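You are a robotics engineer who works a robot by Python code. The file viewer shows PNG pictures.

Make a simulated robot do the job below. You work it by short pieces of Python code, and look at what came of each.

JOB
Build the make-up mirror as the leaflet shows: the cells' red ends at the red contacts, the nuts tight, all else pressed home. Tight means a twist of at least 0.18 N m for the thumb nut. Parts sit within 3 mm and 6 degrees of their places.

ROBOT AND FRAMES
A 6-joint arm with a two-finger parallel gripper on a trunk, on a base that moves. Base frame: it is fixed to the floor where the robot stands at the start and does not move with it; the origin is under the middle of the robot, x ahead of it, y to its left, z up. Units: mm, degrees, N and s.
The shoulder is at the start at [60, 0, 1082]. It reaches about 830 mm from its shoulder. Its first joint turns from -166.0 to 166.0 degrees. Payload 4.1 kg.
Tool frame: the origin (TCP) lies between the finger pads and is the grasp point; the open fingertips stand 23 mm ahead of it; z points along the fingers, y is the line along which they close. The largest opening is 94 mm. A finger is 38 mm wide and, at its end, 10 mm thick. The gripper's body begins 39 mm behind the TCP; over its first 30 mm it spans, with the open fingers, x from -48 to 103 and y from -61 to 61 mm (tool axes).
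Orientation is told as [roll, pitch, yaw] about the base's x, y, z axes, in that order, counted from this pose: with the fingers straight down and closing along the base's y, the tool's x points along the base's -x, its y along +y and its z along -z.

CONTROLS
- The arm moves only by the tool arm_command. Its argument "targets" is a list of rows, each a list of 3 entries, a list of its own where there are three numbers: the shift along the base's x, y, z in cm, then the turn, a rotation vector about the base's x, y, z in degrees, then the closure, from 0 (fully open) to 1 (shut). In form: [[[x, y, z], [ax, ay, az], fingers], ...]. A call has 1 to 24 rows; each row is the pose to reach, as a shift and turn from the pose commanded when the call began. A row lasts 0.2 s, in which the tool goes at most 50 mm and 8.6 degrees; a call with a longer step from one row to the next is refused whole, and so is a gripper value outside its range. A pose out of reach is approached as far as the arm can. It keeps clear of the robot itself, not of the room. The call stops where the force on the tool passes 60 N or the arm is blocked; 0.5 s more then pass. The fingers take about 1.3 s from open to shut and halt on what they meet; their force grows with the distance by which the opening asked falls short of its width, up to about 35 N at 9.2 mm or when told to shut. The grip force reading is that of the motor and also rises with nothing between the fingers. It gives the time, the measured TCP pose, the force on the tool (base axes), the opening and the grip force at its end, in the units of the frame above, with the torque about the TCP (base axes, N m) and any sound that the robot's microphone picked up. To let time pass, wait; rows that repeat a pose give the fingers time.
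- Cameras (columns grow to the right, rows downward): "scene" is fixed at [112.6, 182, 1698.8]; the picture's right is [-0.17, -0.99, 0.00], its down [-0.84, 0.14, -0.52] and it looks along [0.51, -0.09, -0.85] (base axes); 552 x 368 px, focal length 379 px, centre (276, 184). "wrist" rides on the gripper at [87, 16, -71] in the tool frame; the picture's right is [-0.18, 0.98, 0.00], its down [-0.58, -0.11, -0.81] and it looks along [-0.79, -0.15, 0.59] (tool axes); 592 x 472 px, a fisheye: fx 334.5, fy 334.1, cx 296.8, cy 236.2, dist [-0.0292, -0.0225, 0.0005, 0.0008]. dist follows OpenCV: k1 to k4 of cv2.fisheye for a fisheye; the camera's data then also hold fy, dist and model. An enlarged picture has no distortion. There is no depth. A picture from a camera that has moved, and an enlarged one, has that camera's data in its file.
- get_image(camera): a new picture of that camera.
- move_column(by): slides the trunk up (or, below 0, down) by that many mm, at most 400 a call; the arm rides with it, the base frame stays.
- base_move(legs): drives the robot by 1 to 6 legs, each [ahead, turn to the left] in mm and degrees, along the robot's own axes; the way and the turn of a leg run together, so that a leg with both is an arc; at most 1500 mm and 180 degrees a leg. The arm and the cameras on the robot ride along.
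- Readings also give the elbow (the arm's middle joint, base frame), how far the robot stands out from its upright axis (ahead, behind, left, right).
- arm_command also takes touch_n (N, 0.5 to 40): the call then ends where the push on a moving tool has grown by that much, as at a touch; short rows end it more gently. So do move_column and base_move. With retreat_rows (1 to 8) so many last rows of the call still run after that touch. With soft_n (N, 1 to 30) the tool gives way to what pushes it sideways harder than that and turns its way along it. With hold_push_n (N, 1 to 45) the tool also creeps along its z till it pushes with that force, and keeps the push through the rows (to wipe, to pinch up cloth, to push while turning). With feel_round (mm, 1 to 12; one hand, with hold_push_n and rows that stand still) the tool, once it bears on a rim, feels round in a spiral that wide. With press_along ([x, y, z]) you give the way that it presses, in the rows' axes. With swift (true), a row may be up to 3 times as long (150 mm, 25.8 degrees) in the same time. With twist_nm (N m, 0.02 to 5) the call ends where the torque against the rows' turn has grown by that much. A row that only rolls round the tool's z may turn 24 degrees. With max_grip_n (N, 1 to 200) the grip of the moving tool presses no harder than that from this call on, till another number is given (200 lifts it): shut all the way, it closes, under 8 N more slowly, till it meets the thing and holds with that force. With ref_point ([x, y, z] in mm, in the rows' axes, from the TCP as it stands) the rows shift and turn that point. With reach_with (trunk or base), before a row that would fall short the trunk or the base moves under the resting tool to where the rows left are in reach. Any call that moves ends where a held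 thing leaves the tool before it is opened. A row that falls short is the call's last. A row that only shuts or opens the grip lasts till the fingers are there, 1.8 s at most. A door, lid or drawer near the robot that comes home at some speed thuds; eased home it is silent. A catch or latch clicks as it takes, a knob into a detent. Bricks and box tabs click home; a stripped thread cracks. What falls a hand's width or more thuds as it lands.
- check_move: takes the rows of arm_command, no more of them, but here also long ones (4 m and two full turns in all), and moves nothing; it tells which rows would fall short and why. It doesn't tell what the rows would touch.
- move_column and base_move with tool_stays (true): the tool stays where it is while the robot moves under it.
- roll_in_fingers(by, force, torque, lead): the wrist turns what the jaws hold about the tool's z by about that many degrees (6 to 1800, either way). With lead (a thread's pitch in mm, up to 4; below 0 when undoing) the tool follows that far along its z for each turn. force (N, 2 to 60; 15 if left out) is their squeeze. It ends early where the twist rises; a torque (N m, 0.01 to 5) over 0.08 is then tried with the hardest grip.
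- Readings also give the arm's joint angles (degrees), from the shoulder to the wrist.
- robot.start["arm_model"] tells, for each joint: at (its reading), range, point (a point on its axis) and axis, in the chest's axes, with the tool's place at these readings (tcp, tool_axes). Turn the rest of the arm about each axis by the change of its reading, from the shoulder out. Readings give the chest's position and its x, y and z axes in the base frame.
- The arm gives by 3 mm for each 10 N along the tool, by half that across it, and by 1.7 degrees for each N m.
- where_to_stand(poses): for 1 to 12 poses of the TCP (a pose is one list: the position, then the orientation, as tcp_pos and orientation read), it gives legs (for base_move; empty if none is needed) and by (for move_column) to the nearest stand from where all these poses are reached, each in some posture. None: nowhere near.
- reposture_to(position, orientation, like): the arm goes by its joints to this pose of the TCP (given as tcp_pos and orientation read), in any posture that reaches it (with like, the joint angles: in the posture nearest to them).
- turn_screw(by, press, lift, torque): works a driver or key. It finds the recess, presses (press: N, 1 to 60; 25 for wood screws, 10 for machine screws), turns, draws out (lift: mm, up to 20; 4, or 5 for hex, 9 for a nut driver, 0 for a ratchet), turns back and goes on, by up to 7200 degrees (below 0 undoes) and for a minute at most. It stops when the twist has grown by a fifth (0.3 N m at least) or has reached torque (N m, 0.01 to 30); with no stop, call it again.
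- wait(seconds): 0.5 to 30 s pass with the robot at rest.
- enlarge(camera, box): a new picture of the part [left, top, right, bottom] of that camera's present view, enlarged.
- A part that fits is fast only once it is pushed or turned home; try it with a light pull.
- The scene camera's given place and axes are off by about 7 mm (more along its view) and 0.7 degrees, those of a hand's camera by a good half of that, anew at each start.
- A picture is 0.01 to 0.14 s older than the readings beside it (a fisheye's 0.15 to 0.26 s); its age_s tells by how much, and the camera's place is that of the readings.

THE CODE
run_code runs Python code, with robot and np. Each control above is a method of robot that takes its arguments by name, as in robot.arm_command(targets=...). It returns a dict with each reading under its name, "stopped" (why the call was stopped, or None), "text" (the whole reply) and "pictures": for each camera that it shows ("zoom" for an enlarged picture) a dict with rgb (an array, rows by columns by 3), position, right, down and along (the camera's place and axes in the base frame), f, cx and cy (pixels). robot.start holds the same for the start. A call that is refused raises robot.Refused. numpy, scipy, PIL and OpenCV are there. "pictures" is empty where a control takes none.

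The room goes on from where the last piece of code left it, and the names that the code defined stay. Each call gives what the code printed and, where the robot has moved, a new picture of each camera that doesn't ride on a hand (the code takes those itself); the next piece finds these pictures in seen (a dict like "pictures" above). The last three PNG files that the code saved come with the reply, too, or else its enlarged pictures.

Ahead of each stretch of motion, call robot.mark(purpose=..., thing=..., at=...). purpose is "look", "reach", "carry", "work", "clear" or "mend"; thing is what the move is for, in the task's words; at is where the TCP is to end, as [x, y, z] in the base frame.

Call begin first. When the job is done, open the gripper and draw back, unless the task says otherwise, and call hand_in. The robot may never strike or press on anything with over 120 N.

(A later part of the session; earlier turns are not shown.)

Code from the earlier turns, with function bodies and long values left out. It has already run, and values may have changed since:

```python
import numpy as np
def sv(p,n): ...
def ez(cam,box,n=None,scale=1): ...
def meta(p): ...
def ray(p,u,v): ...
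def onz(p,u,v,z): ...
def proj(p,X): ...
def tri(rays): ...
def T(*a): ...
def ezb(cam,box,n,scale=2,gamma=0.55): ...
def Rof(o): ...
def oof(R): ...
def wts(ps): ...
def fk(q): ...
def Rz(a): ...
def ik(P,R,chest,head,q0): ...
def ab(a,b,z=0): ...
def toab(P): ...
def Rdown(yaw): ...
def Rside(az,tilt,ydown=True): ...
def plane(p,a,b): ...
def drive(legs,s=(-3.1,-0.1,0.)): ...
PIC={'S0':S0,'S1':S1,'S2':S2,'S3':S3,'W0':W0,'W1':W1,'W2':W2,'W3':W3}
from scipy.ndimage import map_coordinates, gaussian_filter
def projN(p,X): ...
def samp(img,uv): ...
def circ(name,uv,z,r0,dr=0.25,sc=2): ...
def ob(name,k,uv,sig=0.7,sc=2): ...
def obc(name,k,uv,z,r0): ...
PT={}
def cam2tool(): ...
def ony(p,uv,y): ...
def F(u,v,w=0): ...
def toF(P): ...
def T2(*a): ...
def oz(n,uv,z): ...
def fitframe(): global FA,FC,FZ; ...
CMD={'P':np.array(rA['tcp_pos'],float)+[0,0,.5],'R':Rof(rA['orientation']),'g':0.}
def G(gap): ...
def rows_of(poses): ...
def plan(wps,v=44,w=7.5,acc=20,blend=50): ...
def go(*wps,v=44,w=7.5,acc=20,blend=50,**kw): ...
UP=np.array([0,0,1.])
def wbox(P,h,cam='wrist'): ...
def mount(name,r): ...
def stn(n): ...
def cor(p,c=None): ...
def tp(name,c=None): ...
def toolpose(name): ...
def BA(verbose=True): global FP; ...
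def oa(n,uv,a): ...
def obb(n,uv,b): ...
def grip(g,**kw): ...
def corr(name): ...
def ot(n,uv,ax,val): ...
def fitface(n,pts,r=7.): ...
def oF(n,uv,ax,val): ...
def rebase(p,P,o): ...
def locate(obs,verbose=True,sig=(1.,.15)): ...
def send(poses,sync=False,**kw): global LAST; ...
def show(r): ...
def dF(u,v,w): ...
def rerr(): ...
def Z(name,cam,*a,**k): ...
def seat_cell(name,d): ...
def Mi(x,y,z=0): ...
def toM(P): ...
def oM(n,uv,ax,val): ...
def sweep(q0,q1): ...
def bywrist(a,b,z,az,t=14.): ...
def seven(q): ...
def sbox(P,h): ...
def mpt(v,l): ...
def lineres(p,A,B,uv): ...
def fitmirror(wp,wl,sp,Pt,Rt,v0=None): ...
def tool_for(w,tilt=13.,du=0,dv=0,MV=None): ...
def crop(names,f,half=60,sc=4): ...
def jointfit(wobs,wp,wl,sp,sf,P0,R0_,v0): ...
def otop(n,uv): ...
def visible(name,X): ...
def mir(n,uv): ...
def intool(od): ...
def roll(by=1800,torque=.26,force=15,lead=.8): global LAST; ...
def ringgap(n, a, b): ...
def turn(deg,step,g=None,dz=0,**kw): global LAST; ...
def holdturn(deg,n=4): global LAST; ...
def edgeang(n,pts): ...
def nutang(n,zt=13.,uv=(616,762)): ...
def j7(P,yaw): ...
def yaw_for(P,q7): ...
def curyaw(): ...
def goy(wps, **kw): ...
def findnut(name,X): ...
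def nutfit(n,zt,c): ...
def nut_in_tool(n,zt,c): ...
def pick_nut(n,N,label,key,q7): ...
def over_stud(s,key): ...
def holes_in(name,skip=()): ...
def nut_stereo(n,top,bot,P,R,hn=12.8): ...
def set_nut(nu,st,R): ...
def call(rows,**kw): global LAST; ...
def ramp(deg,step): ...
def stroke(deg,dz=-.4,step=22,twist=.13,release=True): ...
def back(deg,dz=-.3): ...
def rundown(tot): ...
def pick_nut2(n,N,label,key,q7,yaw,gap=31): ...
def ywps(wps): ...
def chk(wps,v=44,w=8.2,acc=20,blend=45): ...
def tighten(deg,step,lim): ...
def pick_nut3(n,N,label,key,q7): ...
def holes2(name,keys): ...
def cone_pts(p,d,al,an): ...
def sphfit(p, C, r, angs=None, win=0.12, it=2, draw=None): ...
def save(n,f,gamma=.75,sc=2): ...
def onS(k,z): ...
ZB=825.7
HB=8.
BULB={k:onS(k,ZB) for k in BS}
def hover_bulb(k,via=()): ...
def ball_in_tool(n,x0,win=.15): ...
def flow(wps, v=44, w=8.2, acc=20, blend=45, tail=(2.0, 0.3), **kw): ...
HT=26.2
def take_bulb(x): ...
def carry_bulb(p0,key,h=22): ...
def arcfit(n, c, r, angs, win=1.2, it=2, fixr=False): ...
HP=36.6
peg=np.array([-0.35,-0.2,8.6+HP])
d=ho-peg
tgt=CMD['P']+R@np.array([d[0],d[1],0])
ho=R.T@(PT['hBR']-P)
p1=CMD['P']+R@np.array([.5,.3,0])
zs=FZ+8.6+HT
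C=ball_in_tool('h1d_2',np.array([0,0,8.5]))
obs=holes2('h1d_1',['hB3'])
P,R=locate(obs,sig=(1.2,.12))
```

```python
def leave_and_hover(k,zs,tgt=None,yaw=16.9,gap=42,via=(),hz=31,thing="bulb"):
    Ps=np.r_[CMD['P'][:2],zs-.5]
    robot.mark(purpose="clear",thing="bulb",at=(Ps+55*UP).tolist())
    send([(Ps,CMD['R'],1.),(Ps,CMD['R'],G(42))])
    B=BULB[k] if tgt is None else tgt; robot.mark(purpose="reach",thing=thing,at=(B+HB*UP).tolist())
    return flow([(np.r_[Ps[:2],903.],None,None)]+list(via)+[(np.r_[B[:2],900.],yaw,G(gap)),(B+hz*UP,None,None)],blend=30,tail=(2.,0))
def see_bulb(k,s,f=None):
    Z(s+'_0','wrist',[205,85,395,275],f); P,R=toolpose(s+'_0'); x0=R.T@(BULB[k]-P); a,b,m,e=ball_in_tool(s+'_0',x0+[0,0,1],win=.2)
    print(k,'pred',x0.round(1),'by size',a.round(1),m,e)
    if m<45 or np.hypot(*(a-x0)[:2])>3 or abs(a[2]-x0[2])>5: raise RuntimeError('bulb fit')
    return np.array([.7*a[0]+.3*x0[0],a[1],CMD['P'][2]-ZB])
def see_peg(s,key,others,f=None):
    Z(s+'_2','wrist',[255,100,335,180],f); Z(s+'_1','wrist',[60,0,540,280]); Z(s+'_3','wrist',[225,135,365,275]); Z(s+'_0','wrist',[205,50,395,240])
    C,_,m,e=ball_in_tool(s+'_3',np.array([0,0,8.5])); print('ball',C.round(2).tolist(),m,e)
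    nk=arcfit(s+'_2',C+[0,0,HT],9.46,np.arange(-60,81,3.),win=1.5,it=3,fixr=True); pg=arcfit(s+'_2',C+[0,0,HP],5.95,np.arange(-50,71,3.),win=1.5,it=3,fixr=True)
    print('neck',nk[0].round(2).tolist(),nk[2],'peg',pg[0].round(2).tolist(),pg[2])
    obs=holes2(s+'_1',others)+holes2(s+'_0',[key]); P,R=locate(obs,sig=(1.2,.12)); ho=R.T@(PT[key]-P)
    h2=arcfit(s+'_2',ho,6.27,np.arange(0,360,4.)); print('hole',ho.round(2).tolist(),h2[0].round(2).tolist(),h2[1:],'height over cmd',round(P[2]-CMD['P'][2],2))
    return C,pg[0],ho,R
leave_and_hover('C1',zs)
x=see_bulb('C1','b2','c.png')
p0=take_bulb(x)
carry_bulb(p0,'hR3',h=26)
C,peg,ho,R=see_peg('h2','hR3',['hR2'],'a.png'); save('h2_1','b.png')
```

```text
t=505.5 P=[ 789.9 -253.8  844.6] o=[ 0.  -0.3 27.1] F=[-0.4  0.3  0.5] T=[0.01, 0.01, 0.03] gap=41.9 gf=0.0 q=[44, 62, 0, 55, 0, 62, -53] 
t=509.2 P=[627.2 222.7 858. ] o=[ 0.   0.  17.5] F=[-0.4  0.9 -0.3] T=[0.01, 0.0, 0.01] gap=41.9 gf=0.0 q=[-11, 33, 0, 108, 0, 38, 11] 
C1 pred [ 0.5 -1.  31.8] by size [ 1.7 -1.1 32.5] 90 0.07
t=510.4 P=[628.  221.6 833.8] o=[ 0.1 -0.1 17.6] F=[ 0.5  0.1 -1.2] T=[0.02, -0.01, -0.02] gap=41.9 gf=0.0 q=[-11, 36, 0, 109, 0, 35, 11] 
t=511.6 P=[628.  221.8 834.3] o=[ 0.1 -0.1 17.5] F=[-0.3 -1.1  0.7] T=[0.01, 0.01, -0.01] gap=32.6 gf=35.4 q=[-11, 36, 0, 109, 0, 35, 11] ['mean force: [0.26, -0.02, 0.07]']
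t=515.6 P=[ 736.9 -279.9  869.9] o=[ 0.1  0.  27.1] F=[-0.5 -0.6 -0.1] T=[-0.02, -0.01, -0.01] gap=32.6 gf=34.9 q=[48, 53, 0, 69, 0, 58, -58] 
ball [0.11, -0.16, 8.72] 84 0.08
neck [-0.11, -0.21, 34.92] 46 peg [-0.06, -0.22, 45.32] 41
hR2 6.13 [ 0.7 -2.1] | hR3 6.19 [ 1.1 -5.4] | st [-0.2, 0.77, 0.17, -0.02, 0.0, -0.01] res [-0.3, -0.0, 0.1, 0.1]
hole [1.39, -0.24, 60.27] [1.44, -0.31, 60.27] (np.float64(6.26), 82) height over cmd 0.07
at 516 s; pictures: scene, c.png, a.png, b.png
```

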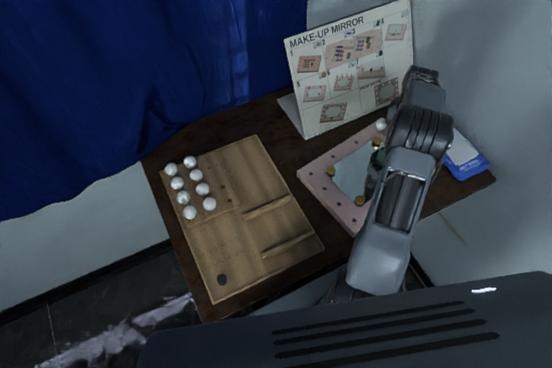

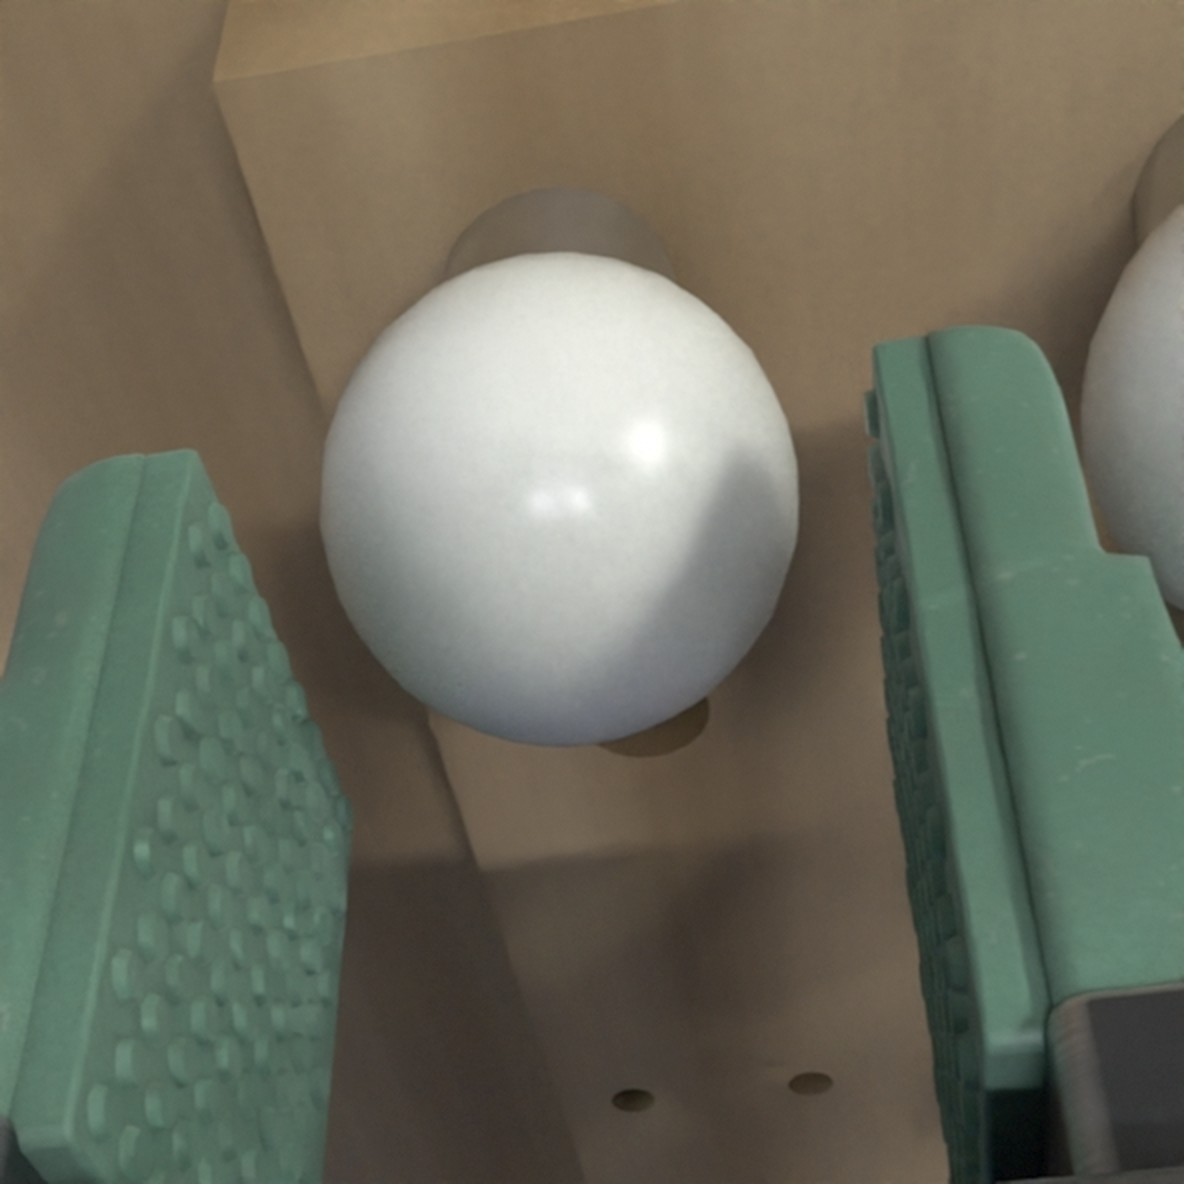

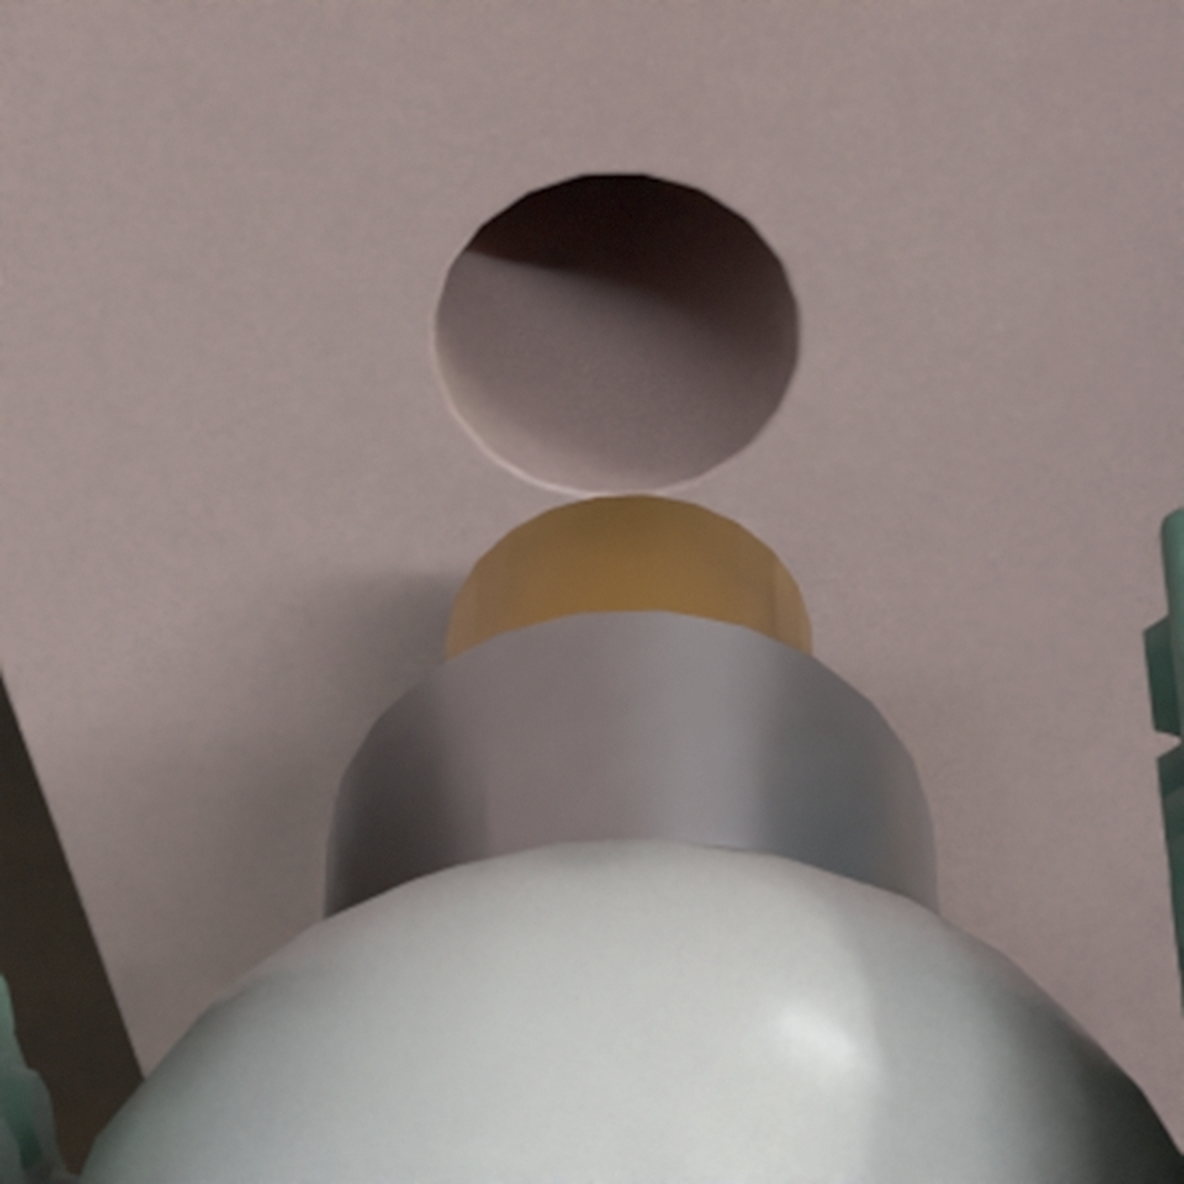

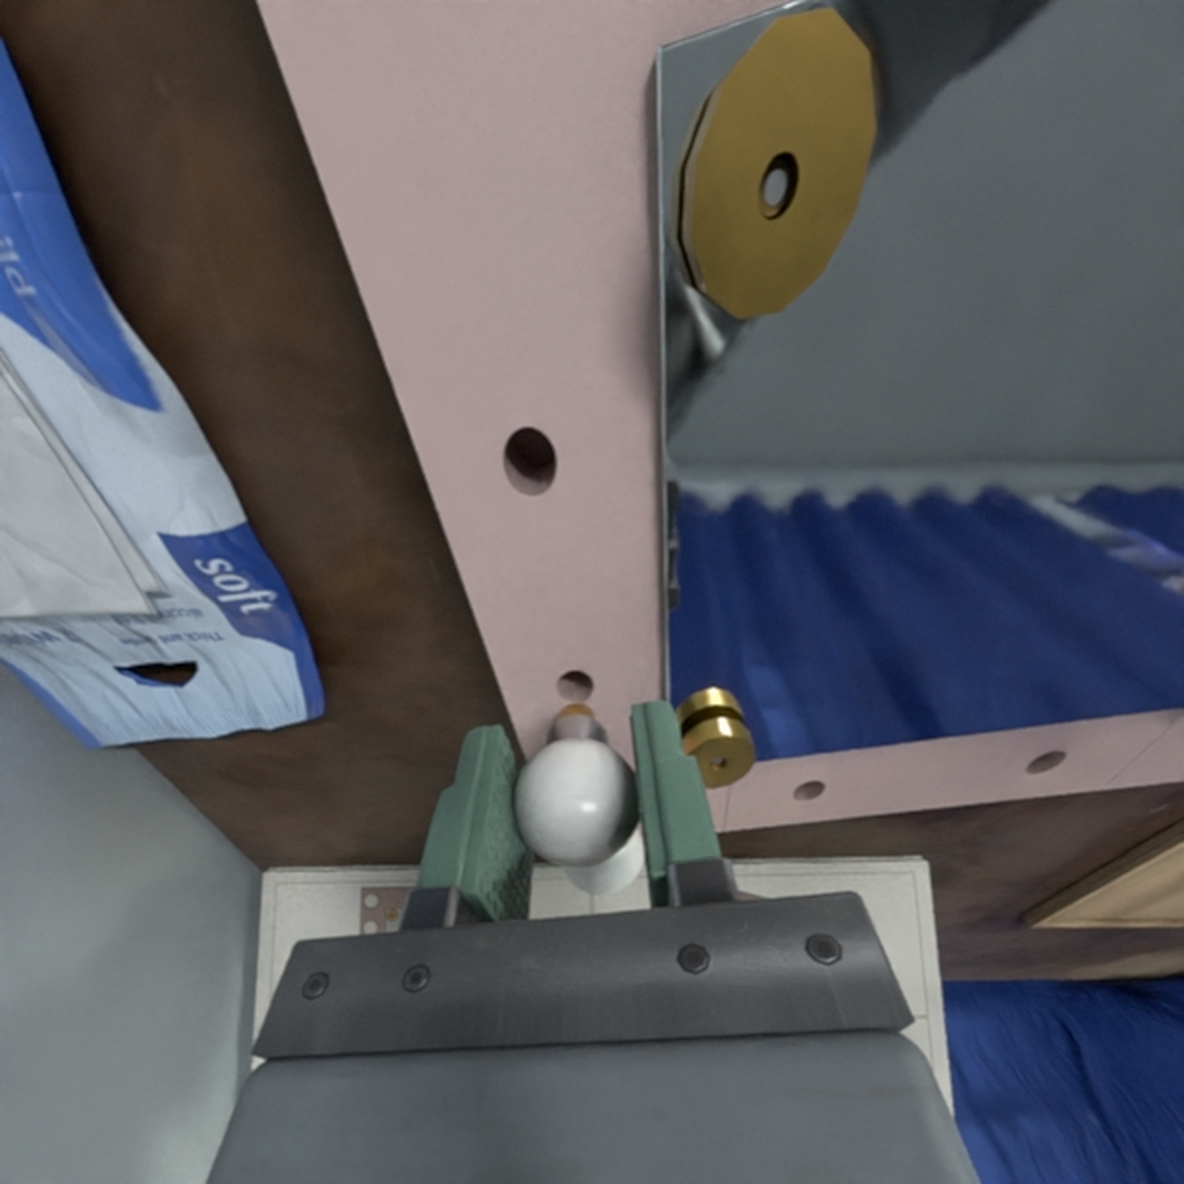

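```python
def seat_bulb(s,key,others,C,peg,ho,R,f=None):
    d=ho-peg; zs=FZ+C[2]+HT
    if np.hypot(d[0],d[1])>4: raise RuntimeError('far')
    tgt=CMD['P']+R@np.array([d[0],d[1],0]); tgt[2]=FZ+peg[2]+3.5
    send([(CMD['P']+(tgt-CMD['P'])*np.array([a,a,b]),CMD['R'],1.) for a,b in [(.5,.35),(.95,.8),(1,.97),(1,1)]])
    Z(s+'b_2','wrist',[255,100,335,180]); Z(s+'b_1','wrist',[60,0,540,280])
    P,R=toolpose(s+'b_2'); h0=R.T@(PT[key]-P); h0[:2]=peg[:2]
    c,_,m=arcfit(s+'b_2',h0,6.27,np.arange(-50,71,3.),win=1.3,it=3,fixr=True)
    obs=holes2(s+'b_1',others)+[(s+'b_2',projN(tp(s+'b_2'),c)*2,PT[key])]
    P,R=locate(obs,sig=(.8,.12)); ho=R.T@(PT[key]-P); d=ho-peg; print('arc',c.round(2).tolist(),m,'left',d.round(2).tolist())
    if np.hypot(d[0],d[1])>1.6: raise RuntimeError('off')
    p1=CMD['P']+R@np.array([d[0],d[1],0])*.85
    r=go((p1-1.5*UP,None),(np.r_[p1[:2],zs-4],None),v=2.5,acc=3,blend=.5,touch_n=5); h=CMD['P'][2]-zs; print('above seat by',round(h,1))
    if h>7.5: Z(s+'c_2','wrist',[235,105,355,225],'a.png'); raise RuntimeError('on the rim')
    robot.mark(purpose="work",thing="bulb",at=np.r_[CMD['P'][:2],zs].tolist())
    r=go((np.r_[CMD['P'][:2],zs-8],None),v=3,acc=3,touch_n=22)
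    Z(s+'d_2','wrist',[225,105,365,275],f)
    print('tcp over seat',round(r['tcp_pos'][2]-zs,1),'ball',ball_in_tool(s+'d_2',np.array([0,0,8.5]))[0])
    if 'snap' not in r['text']: raise RuntimeError('no snap')
    return zs
zs=seat_bulb('h2','hR3',['hR2'],C,peg,ho,R,'a.png')
```

```text
t=516.6 P=[ 736.5 -279.8  859.2] o=[ 0.3  0.1 27. ] F=[-0.5  0.5  0.4] T=[0.0, -0.04, 0.02] gap=32.6 gf=34.9 q=[48, 54, 0, 70, 0, 57, -58] 
hR2 6.14 [ 0.7 -1.6] | st [-0.08, 0.45, 0.14, -0.03, 0.01, -0.01] res [-0.6, 0.1, 0.1, 0.0]
arc [0.48, -0.67, 49.08] 41 left [0.3, -0.49, 4.08]
t=518.5 P=[ 735.6 -280.8  851.8] o=[ 0.3  0.1 27. ] F=[0.5 0.4 0.1] T=[0.02, 0.01, 0.01] gap=32.6 gf=35.0 q=[48, 54, 0, 69, 0, 56, -58] ["stopped in row 7: the force on the tool changed by as much as was asked; the commanded pose now lies on the row's line, as far along as the tool got"]
above seat by 6.5
t=520.1 P=[ 736.6 -280.9  845.6] o=[ 0.1 -0.1 27. ] F=[-3.5  1.5 16.7] T=[0.07, 0.15, 0.02] gap=32.6 gf=35.1 q=[48, 55, 0, 69, 0, 56, -58] ['heard: snap']
tcp over seat 0.3 ball [-0.  -0.1  8.8]
at 520 s; pictures: scene, a.png
```

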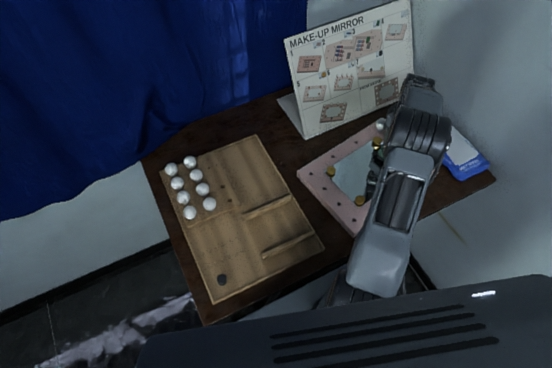

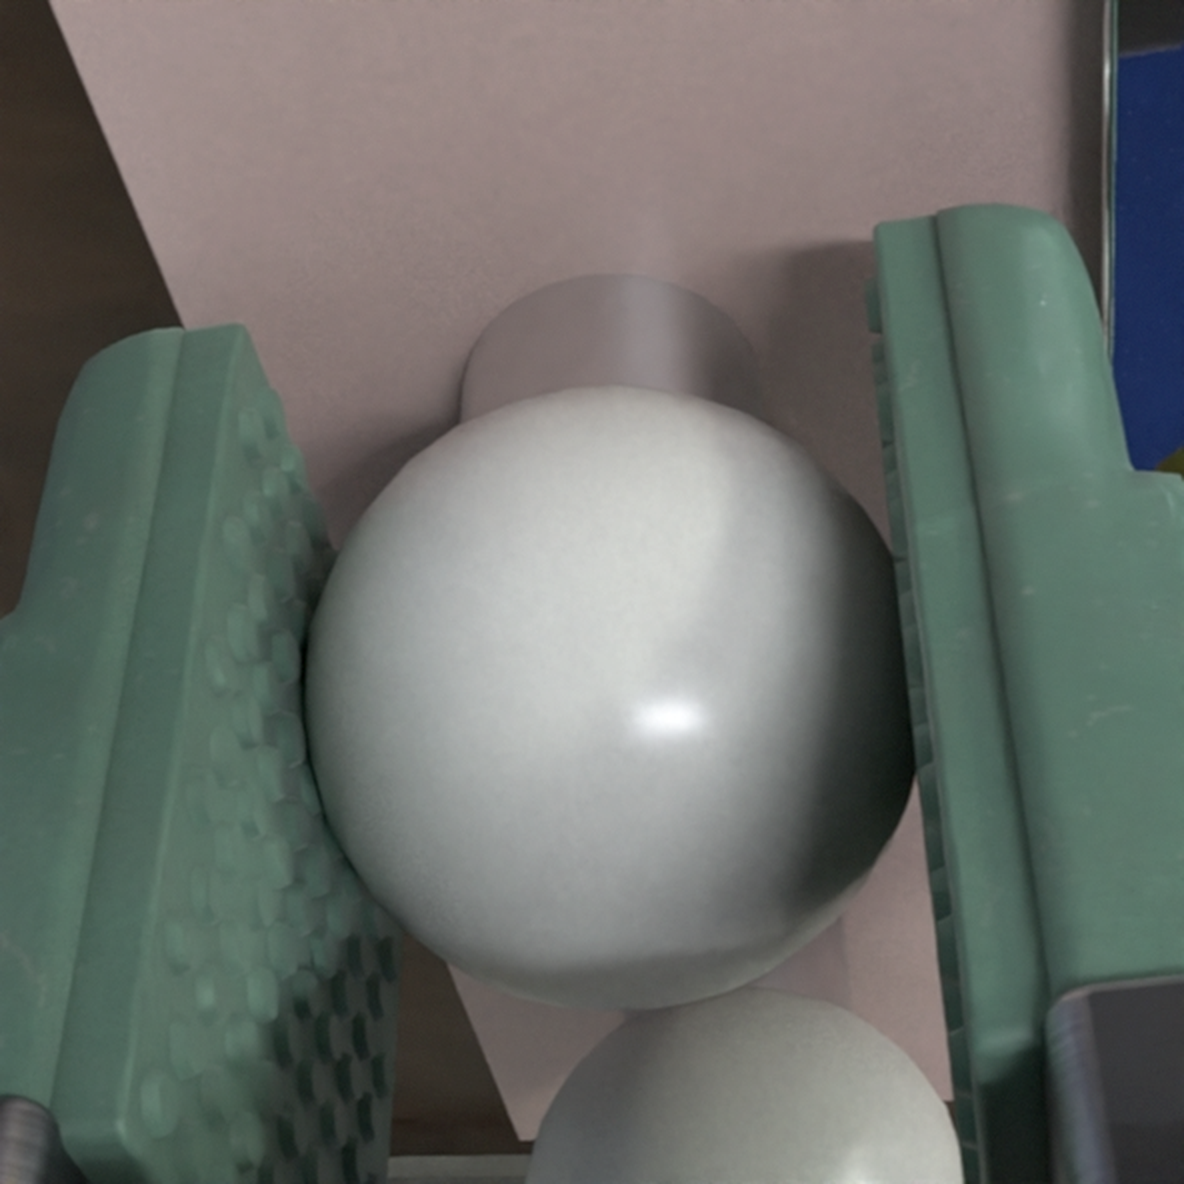

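```python
for n,uvs in [('SB',[(25,185),(150,90),(270,0)]),('M1',[(890,935),(1030,770),(1184,615)]),('n4_1',[(880,915),(1184,855)]),('b1_1',[(930,850),(1060,550),(1184,520),(1184,800)]),('sc_0',[(283,320),(340,280),(385,245),(480,207),(583,172)])]:
    print(n,[toab(oz(n,uv,783)).round(0).tolist()[:2] for uv in uvs])
Z('SC','scene',[90,40,300,180],'a.png'); save('W1','b.png'); Z('w_1','wrist',[300,200,592,472],'c.png')
```

```text
SB [[920.0, 205.0], [939.0, 155.0], [958.0, 106.0]]
M1 [[986.0, -253.0], [983.0, -70.0], [989.0, 1.0]]
n4_1 [[986.0, 44.0], [950.0, 162.0]]
b1_1 [[861.0, 197.0], [705.0, 169.0], [703.0, 198.0], [839.0, 300.0]]
sc_0 [[918.0, 200.0], [951.0, 101.0], [986.0, 15.0], [992.0, -152.0], [986.0, -340.0]]
at 520 s; pictures: a.png, b.png, c.png
```

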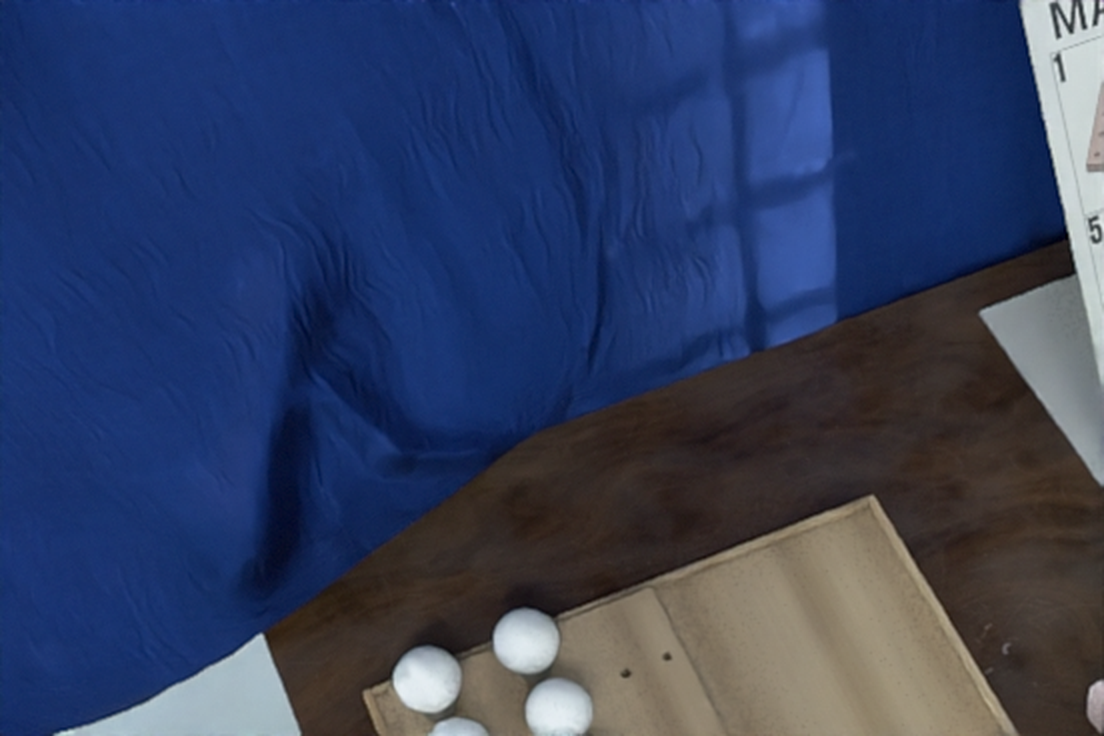

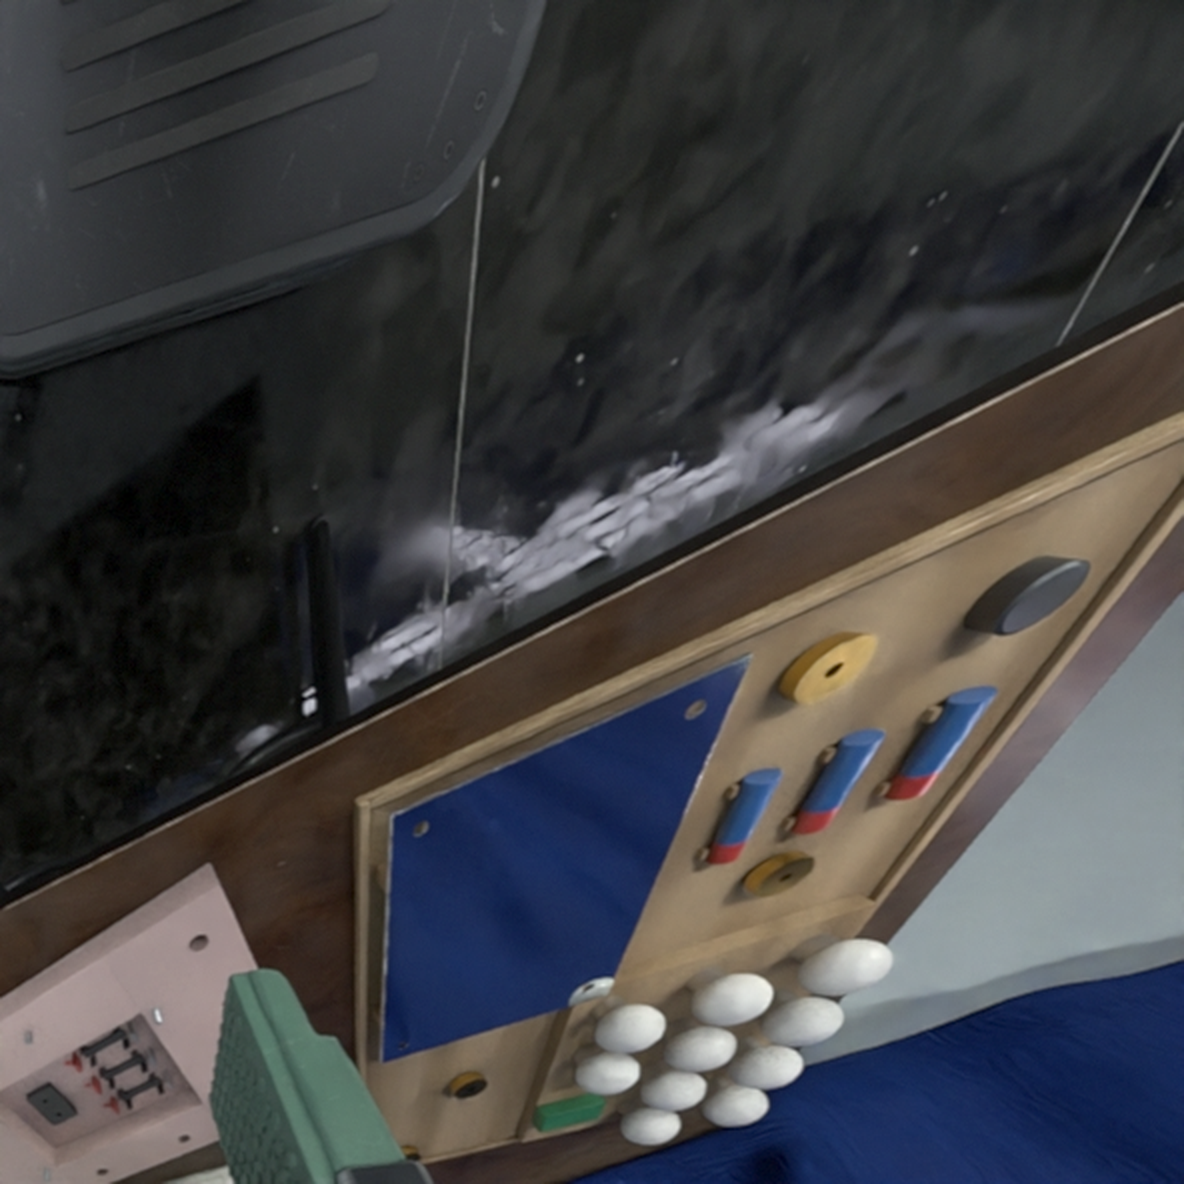

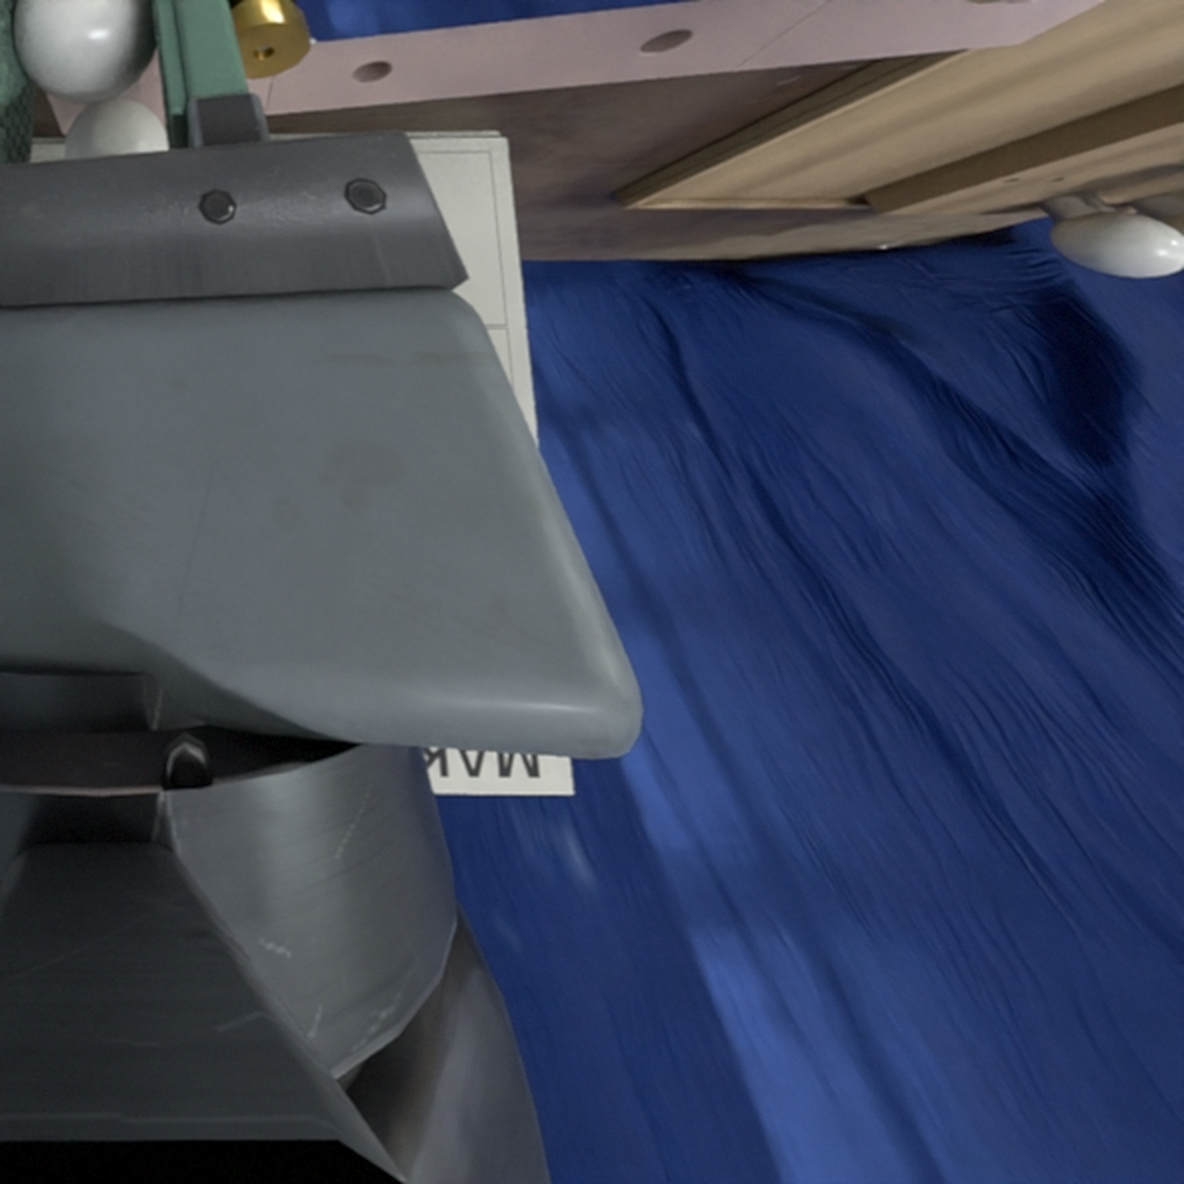

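```python
def cycle(k,key,others,s,zs):
    leave_and_hover(k,zs)
    x=see_bulb(k,'b'+s,'c.png')
    p0=take_bulb(x)
    carry_bulb(p0,key,h=26)
    C,peg,ho,R=see_peg('h'+s,key,others,'b.png')
    if np.hypot(*(peg-C)[:2])>1.5: raise RuntimeError('tilted')
    return seat_bulb('h'+s,key,others,C,peg,ho,R,'a.png')
zs=cycle('B1','hR2',['hFR'],'3',zs)
```

```text
t=521.0 P=[ 736.  -280.7  843.8] o=[ 0.1 -0.1 27. ] F=[-0.2  0.8  0.1] T=[0.0, -0.02, 0.0] gap=41.8 gf=0.1 q=[48, 55, 0, 70, 0, 55, -58] 
t=524.9 P=[613.1 272.5 855.3] o=[ 0.  -0.1 17.3] F=[ 0.1 -0.7 -0.1] T=[0.01, 0.0, 0.06] gap=41.8 gf=0.1 q=[-18, 35, 0, 105, 0, 40, 18] 
B1 pred [ 1.1  0.4 30.4] by size [ 1.7  0.5 30.4] 87 0.06
t=526.1 P=[609.9 274.8 833.3] o=[ 0.  -0.1 17.3] F=[ 0.3  0.5 -0.8] T=[0.02, 0.01, 0.02] gap=41.8 gf=0.0 q=[-18, 38, 0, 105, 0, 37, 18] 
t=527.3 P=[609.9 274.9 833.3] o=[ 0.  -0.1 17.3] F=[-0.1  0.3 -0.2] T=[-0.01, -0.01, 0.02] gap=33.1 gf=34.7 q=[-18, 38, 0, 105, 0, 37, 18] ['mean force: [-0.01, 0.06, 0.34]']
t=531.7 P=[ 684.6 -307.6  868.3] o=[ 0.2 -0.3 27.2] F=[-0.2  0.  -0.2] T=[0.01, 0.0, 0.01] gap=33.1 gf=34.8 q=[54, 47, 0, 79, 0, 53, -63] 
ball [-0.07, -0.15, 6.89] 73 0.08
neck [-0.27, -0.2, 33.09] 47 peg [-0.22, -0.21, 43.49] 41
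hFR 6.15 [ 0.2 -1.9] | hR2 6.24 [-0.9 -4.3] | st [0.1, 0.6, 0.23, -0.02, 0.01, -0.01] res [-0.5, 0.1, 0.2, 0.1]
hole [2.02, -0.37, 59.84] [2.05, -0.44, 59.84] (np.float64(6.28), 90) height over cmd -0.35
t=532.8 P=[ 683.1 -308.2  855. ] o=[ 0.2 -0.3 27.2] F=[0.7 0.7 0.2] T=[0.02, 0.04, 0.0] gap=33.1 gf=35.0 q=[54, 48, 0, 80, 0, 52, -64] 
hFR 6.19 [ 0.2 -0. ] | st [0.16, -0.04, -0.01, 0.0, 0.02, -0.01] res [-0.6, 0.1, 0.1, -0.0]
arc [-0.72, -0.16, 46.01] 41 left [-0.48, 0.07, 2.49]
t=534.7 P=[ 683.  -308.2  848.5] o=[ 0.3 -0.3 27.2] F=[ 0.1  0.7 -1.1] T=[-0.04, -0.02, 0.03] gap=33.1 gf=34.9 q=[54, 49, 0, 80, 0, 51, -64] ["stopped in row 7: the force on the tool changed by as much as was asked; the commanded pose now lies on the row's line, as far along as the tool got"]
above seat by 5.0
t=536.1 P=[ 683.4 -308.7  843.4] o=[ 0.1 -0.4 27.2] F=[-1.9  1.9 15.3] T=[0.05, 0.12, 0.01] gap=33.1 gf=35.1 q=[54, 50, 0, 79, 0, 51, -64] ['heard: snap']
tcp over seat -0.1 ball [-0.2 -0.2  6.9]
at 536 s; pictures: scene, c.png, b.png, a.png
```

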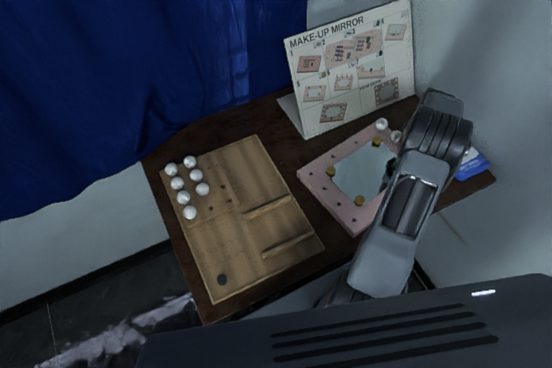

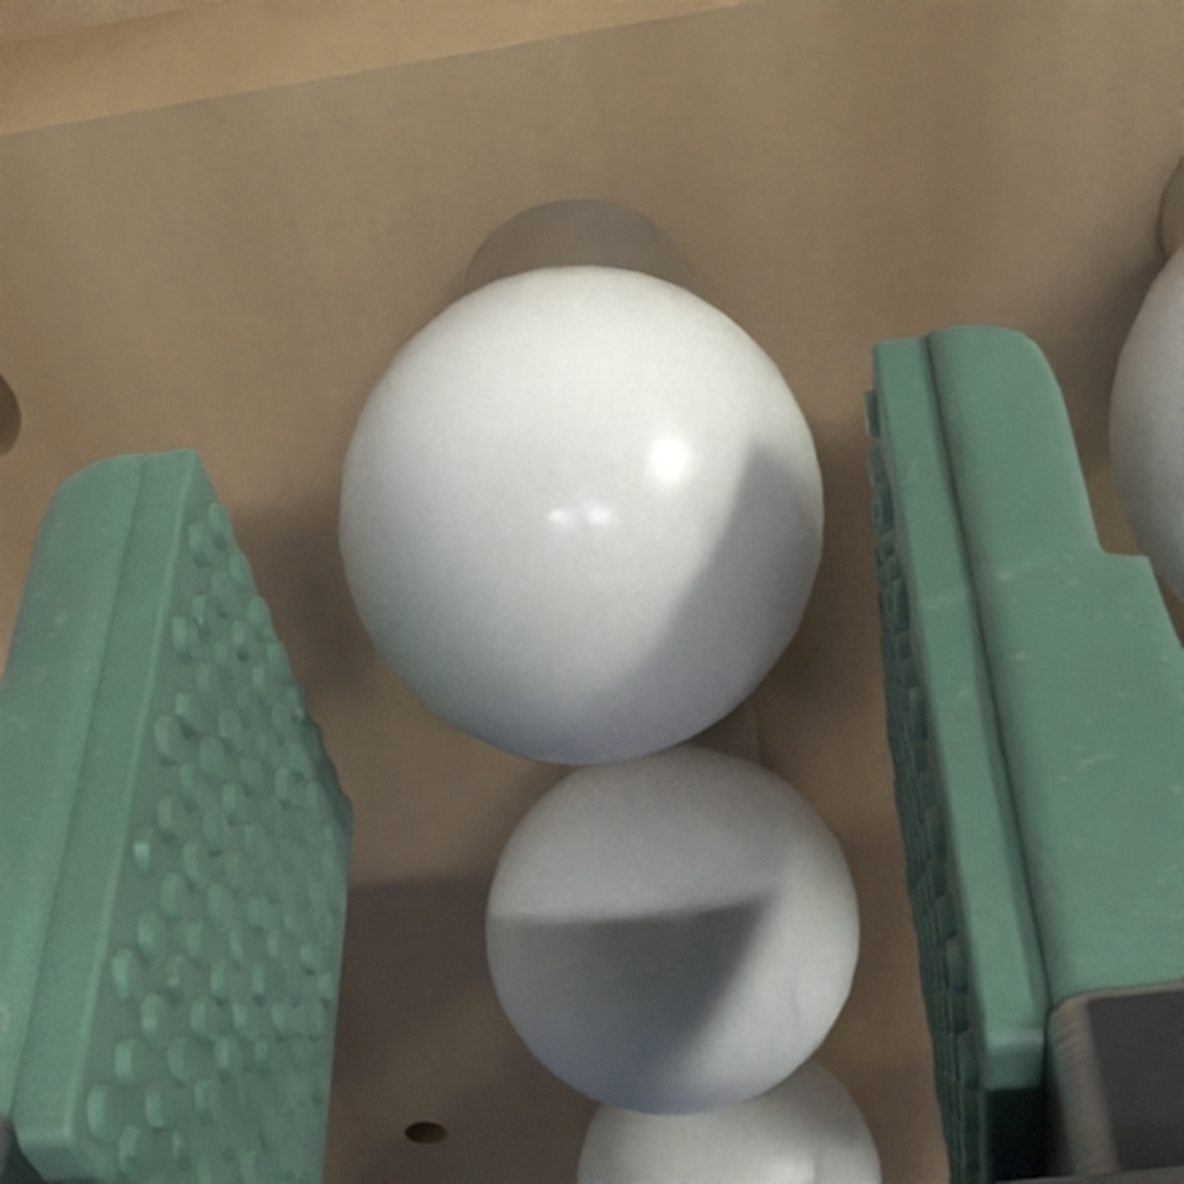

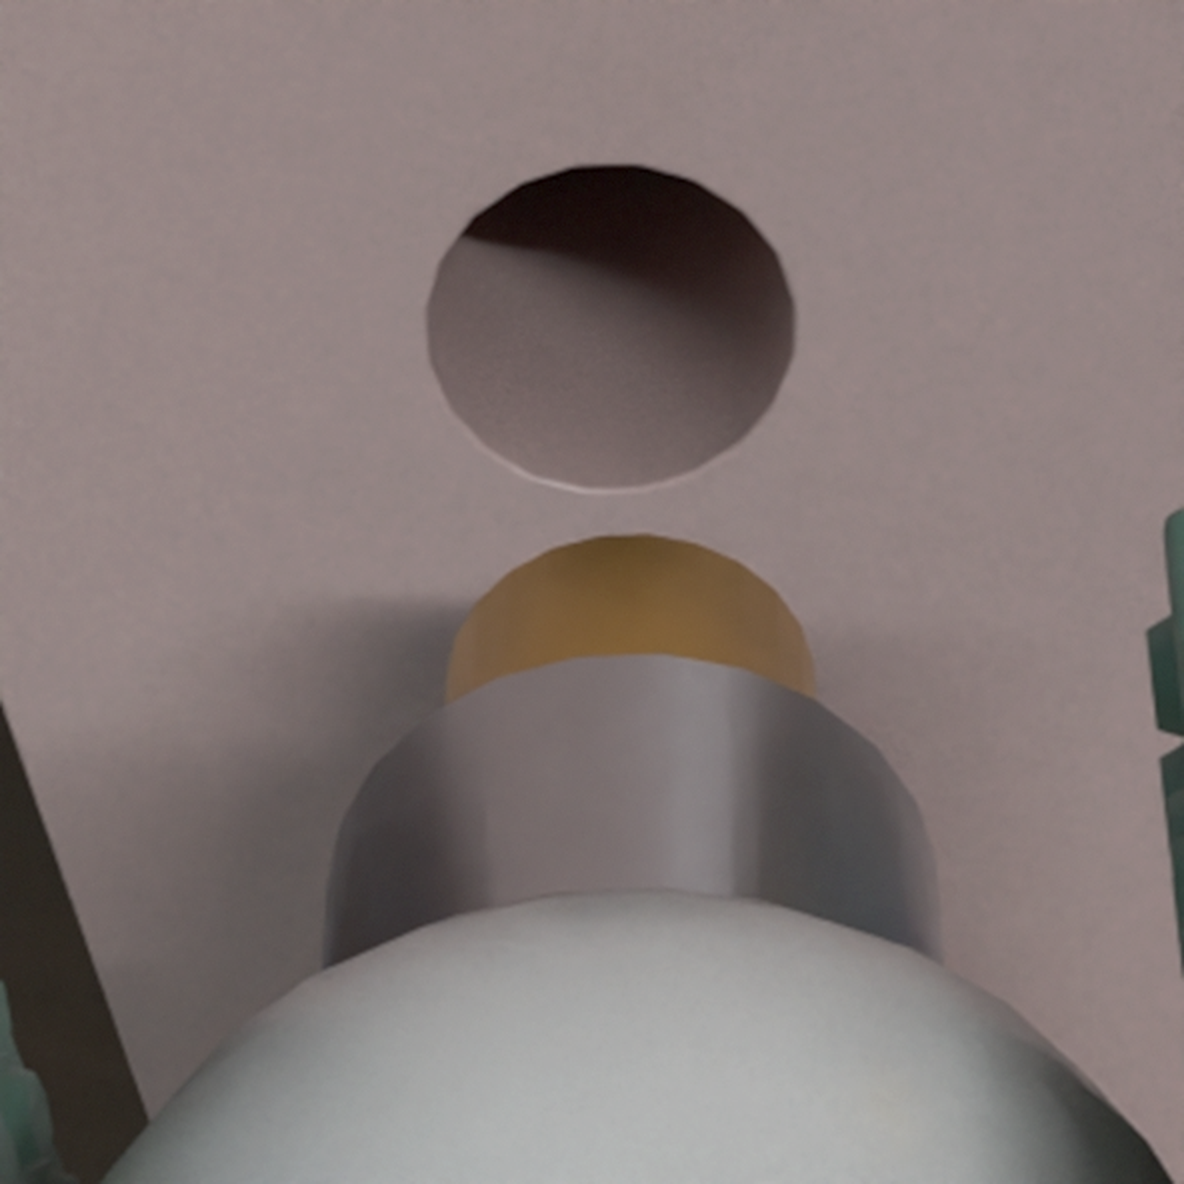

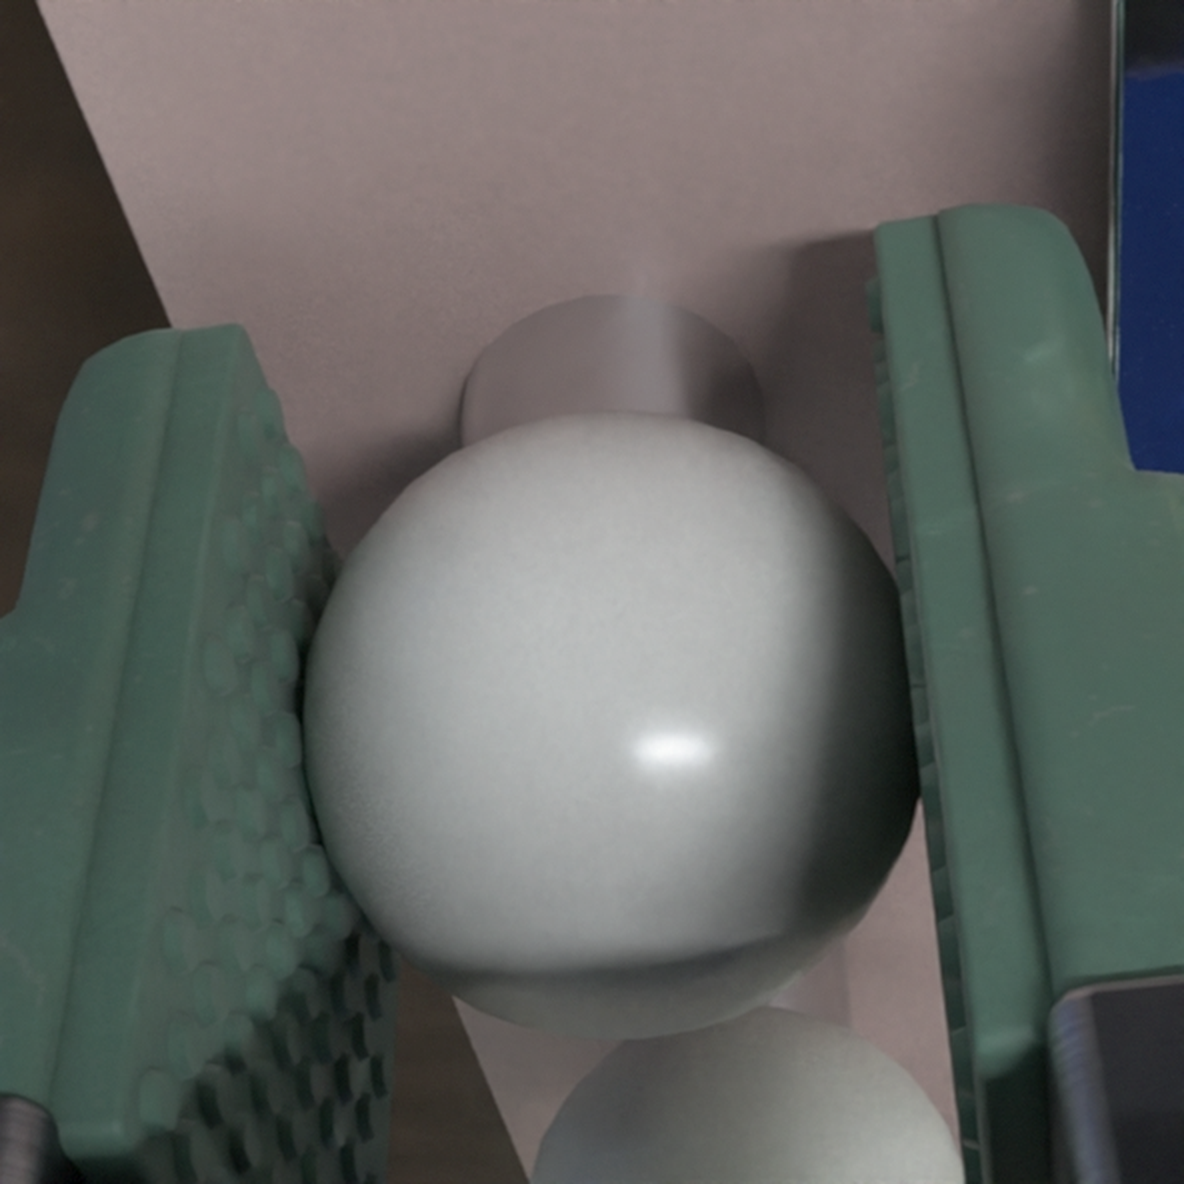

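```python
import cv2
def corner_px(n,uv,w=7):
    g=gaussian_filter(PIC[n]['rgb'].astype(np.float32).mean(2),.7); c=np.array([[uv]],np.float32)
    cv2.cornerSubPix(g,c,(w,w),(-1,-1),(cv2.TERM_CRITERIA_EPS|cv2.TERM_CRITERIA_COUNT,40,.01)); return c[0,0].astype(float)
for n,uv in [('s3b_1',(273,484)),('s4_1',(828,885)),('s4_1',(384,782)),('h1_0',(375,814)),('s4g_1',(488,628))]:
    c=corner_px(n,np.array(uv)/2,5); print(n,c*2,toF(oz(n,c*2,FZ)).round(2))
print({k:toF(PT[k]).round(2).tolist() for k in PT})
```

```text
s3b_1 [270.  482.9] [ 159.8 -119.9    0. ]
s4_1 [826.  886.1] [-160.5 -119.     0. ]
s4_1 [382.5 783. ] [-159.5  119.9    0. ]
h1_0 [375. 814.] [159.9 119.2   0. ]
s4g_1 [487.2 627. ] [-159.3  118.8    0. ]
{'cBR': [159.55, 120.32, 0.0], 'cFL': [-159.73, -120.06, -0.02], 'cFLb': [-159.44, -120.66, -25.83], 'cFR': [158.96, -120.19, 0.01], 'hB2': [-44.94, 97.49, -0.0], 'hBL': [-134.84, 89.67, -0.01], 'hBR': [134.9, 89.54, 0.01], 'hFL': [-134.75, -90.15, 0.0], 'hFR': [135.0, -90.26, 0.0], 'hL2': [-134.75, -30.29, -0.0], 'hL3': [-134.86, 29.62, -0.01], 'hR2': [134.88, -30.27, -0.01], 'hR3': [134.79, 29.52, 0.02], 'm1': [41.86, -12.57, -17.67], 'm2': [42.26, 11.68, -18.22], 'mBL': [-344.95, 114.7, -1.03], 'mBR': [-230.7, 94.56, -1.1], 'mFL': [-375.37, -60.51, -1.02], 'mFR': [-261.53, -80.48, -1.03], 'n1': [-433.06, -31.99, -11.74], 'n2': [-444.07, 99.35, -11.72], 'n3': [-275.01, 203.69, -12.27], 'vBL': [-78.5, 61.45, 0.0], 'vBR': [78.03, 61.51, -0.0], 'vFL': [-78.6, -62.19, 0.01], 'vFR': [78.56, -62.38, 0.0], 'hB3': [44.58, 97.16, 0.01], 'c1': [-422.46, 17.16, -17.32], 'c2': [-459.87, 23.95, -17.51], 'c3': [-497.28, 30.28, -16.9], 'g1': [-61.0, -34.12, -11.05], 'g2': [-60.92, -0.19, -11.04], 'g3': [-60.73, 33.82, -11.41], 'pBL1': [-49.15, -25.39, -16.04], 'pBL2':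 [-49.87, 8.56, -14.62], 'pBL3': [-50.03, 42.33, -14.42], 'pBR2': [-18.01, 8.57, -14.62], 'pBR3': [-18.24, 42.27, -14.52], 'pFL1': [-49.33, -43.3, -15.57], 'pFL2': [-49.99, -9.14, -14.65], 'pFL3': [-49.89, 24.73, -14.68], 'pFR2': [-18.38, -9.27, -14.13], 'pFR3': [-18.47, 24.5, -14.0], 'stFL': [-88.66, -58.17, 14.84], 'shaft': [0.27, -98.25, 8.95], 'stBL': [-88.73, 57.39, 15.17], 'stBR': [88.6, 57.0, 13.59], 'stFR': [90.46, -57.45, 13.0], 'b2b': [-14.86, 3.53, -21.03], 'b2f': [-14.66, -4.23, -21.43], 'b3b': [-14.81, 37.05, -21.06], 'b3f': [-14.79, 29.52, -21.17], 'r2': [-6.86, -0.36, -10.88], 'r3': [-6.87, 33.45, -10.95]}
at 536 s; pictures: none, as the robot has not moved
```

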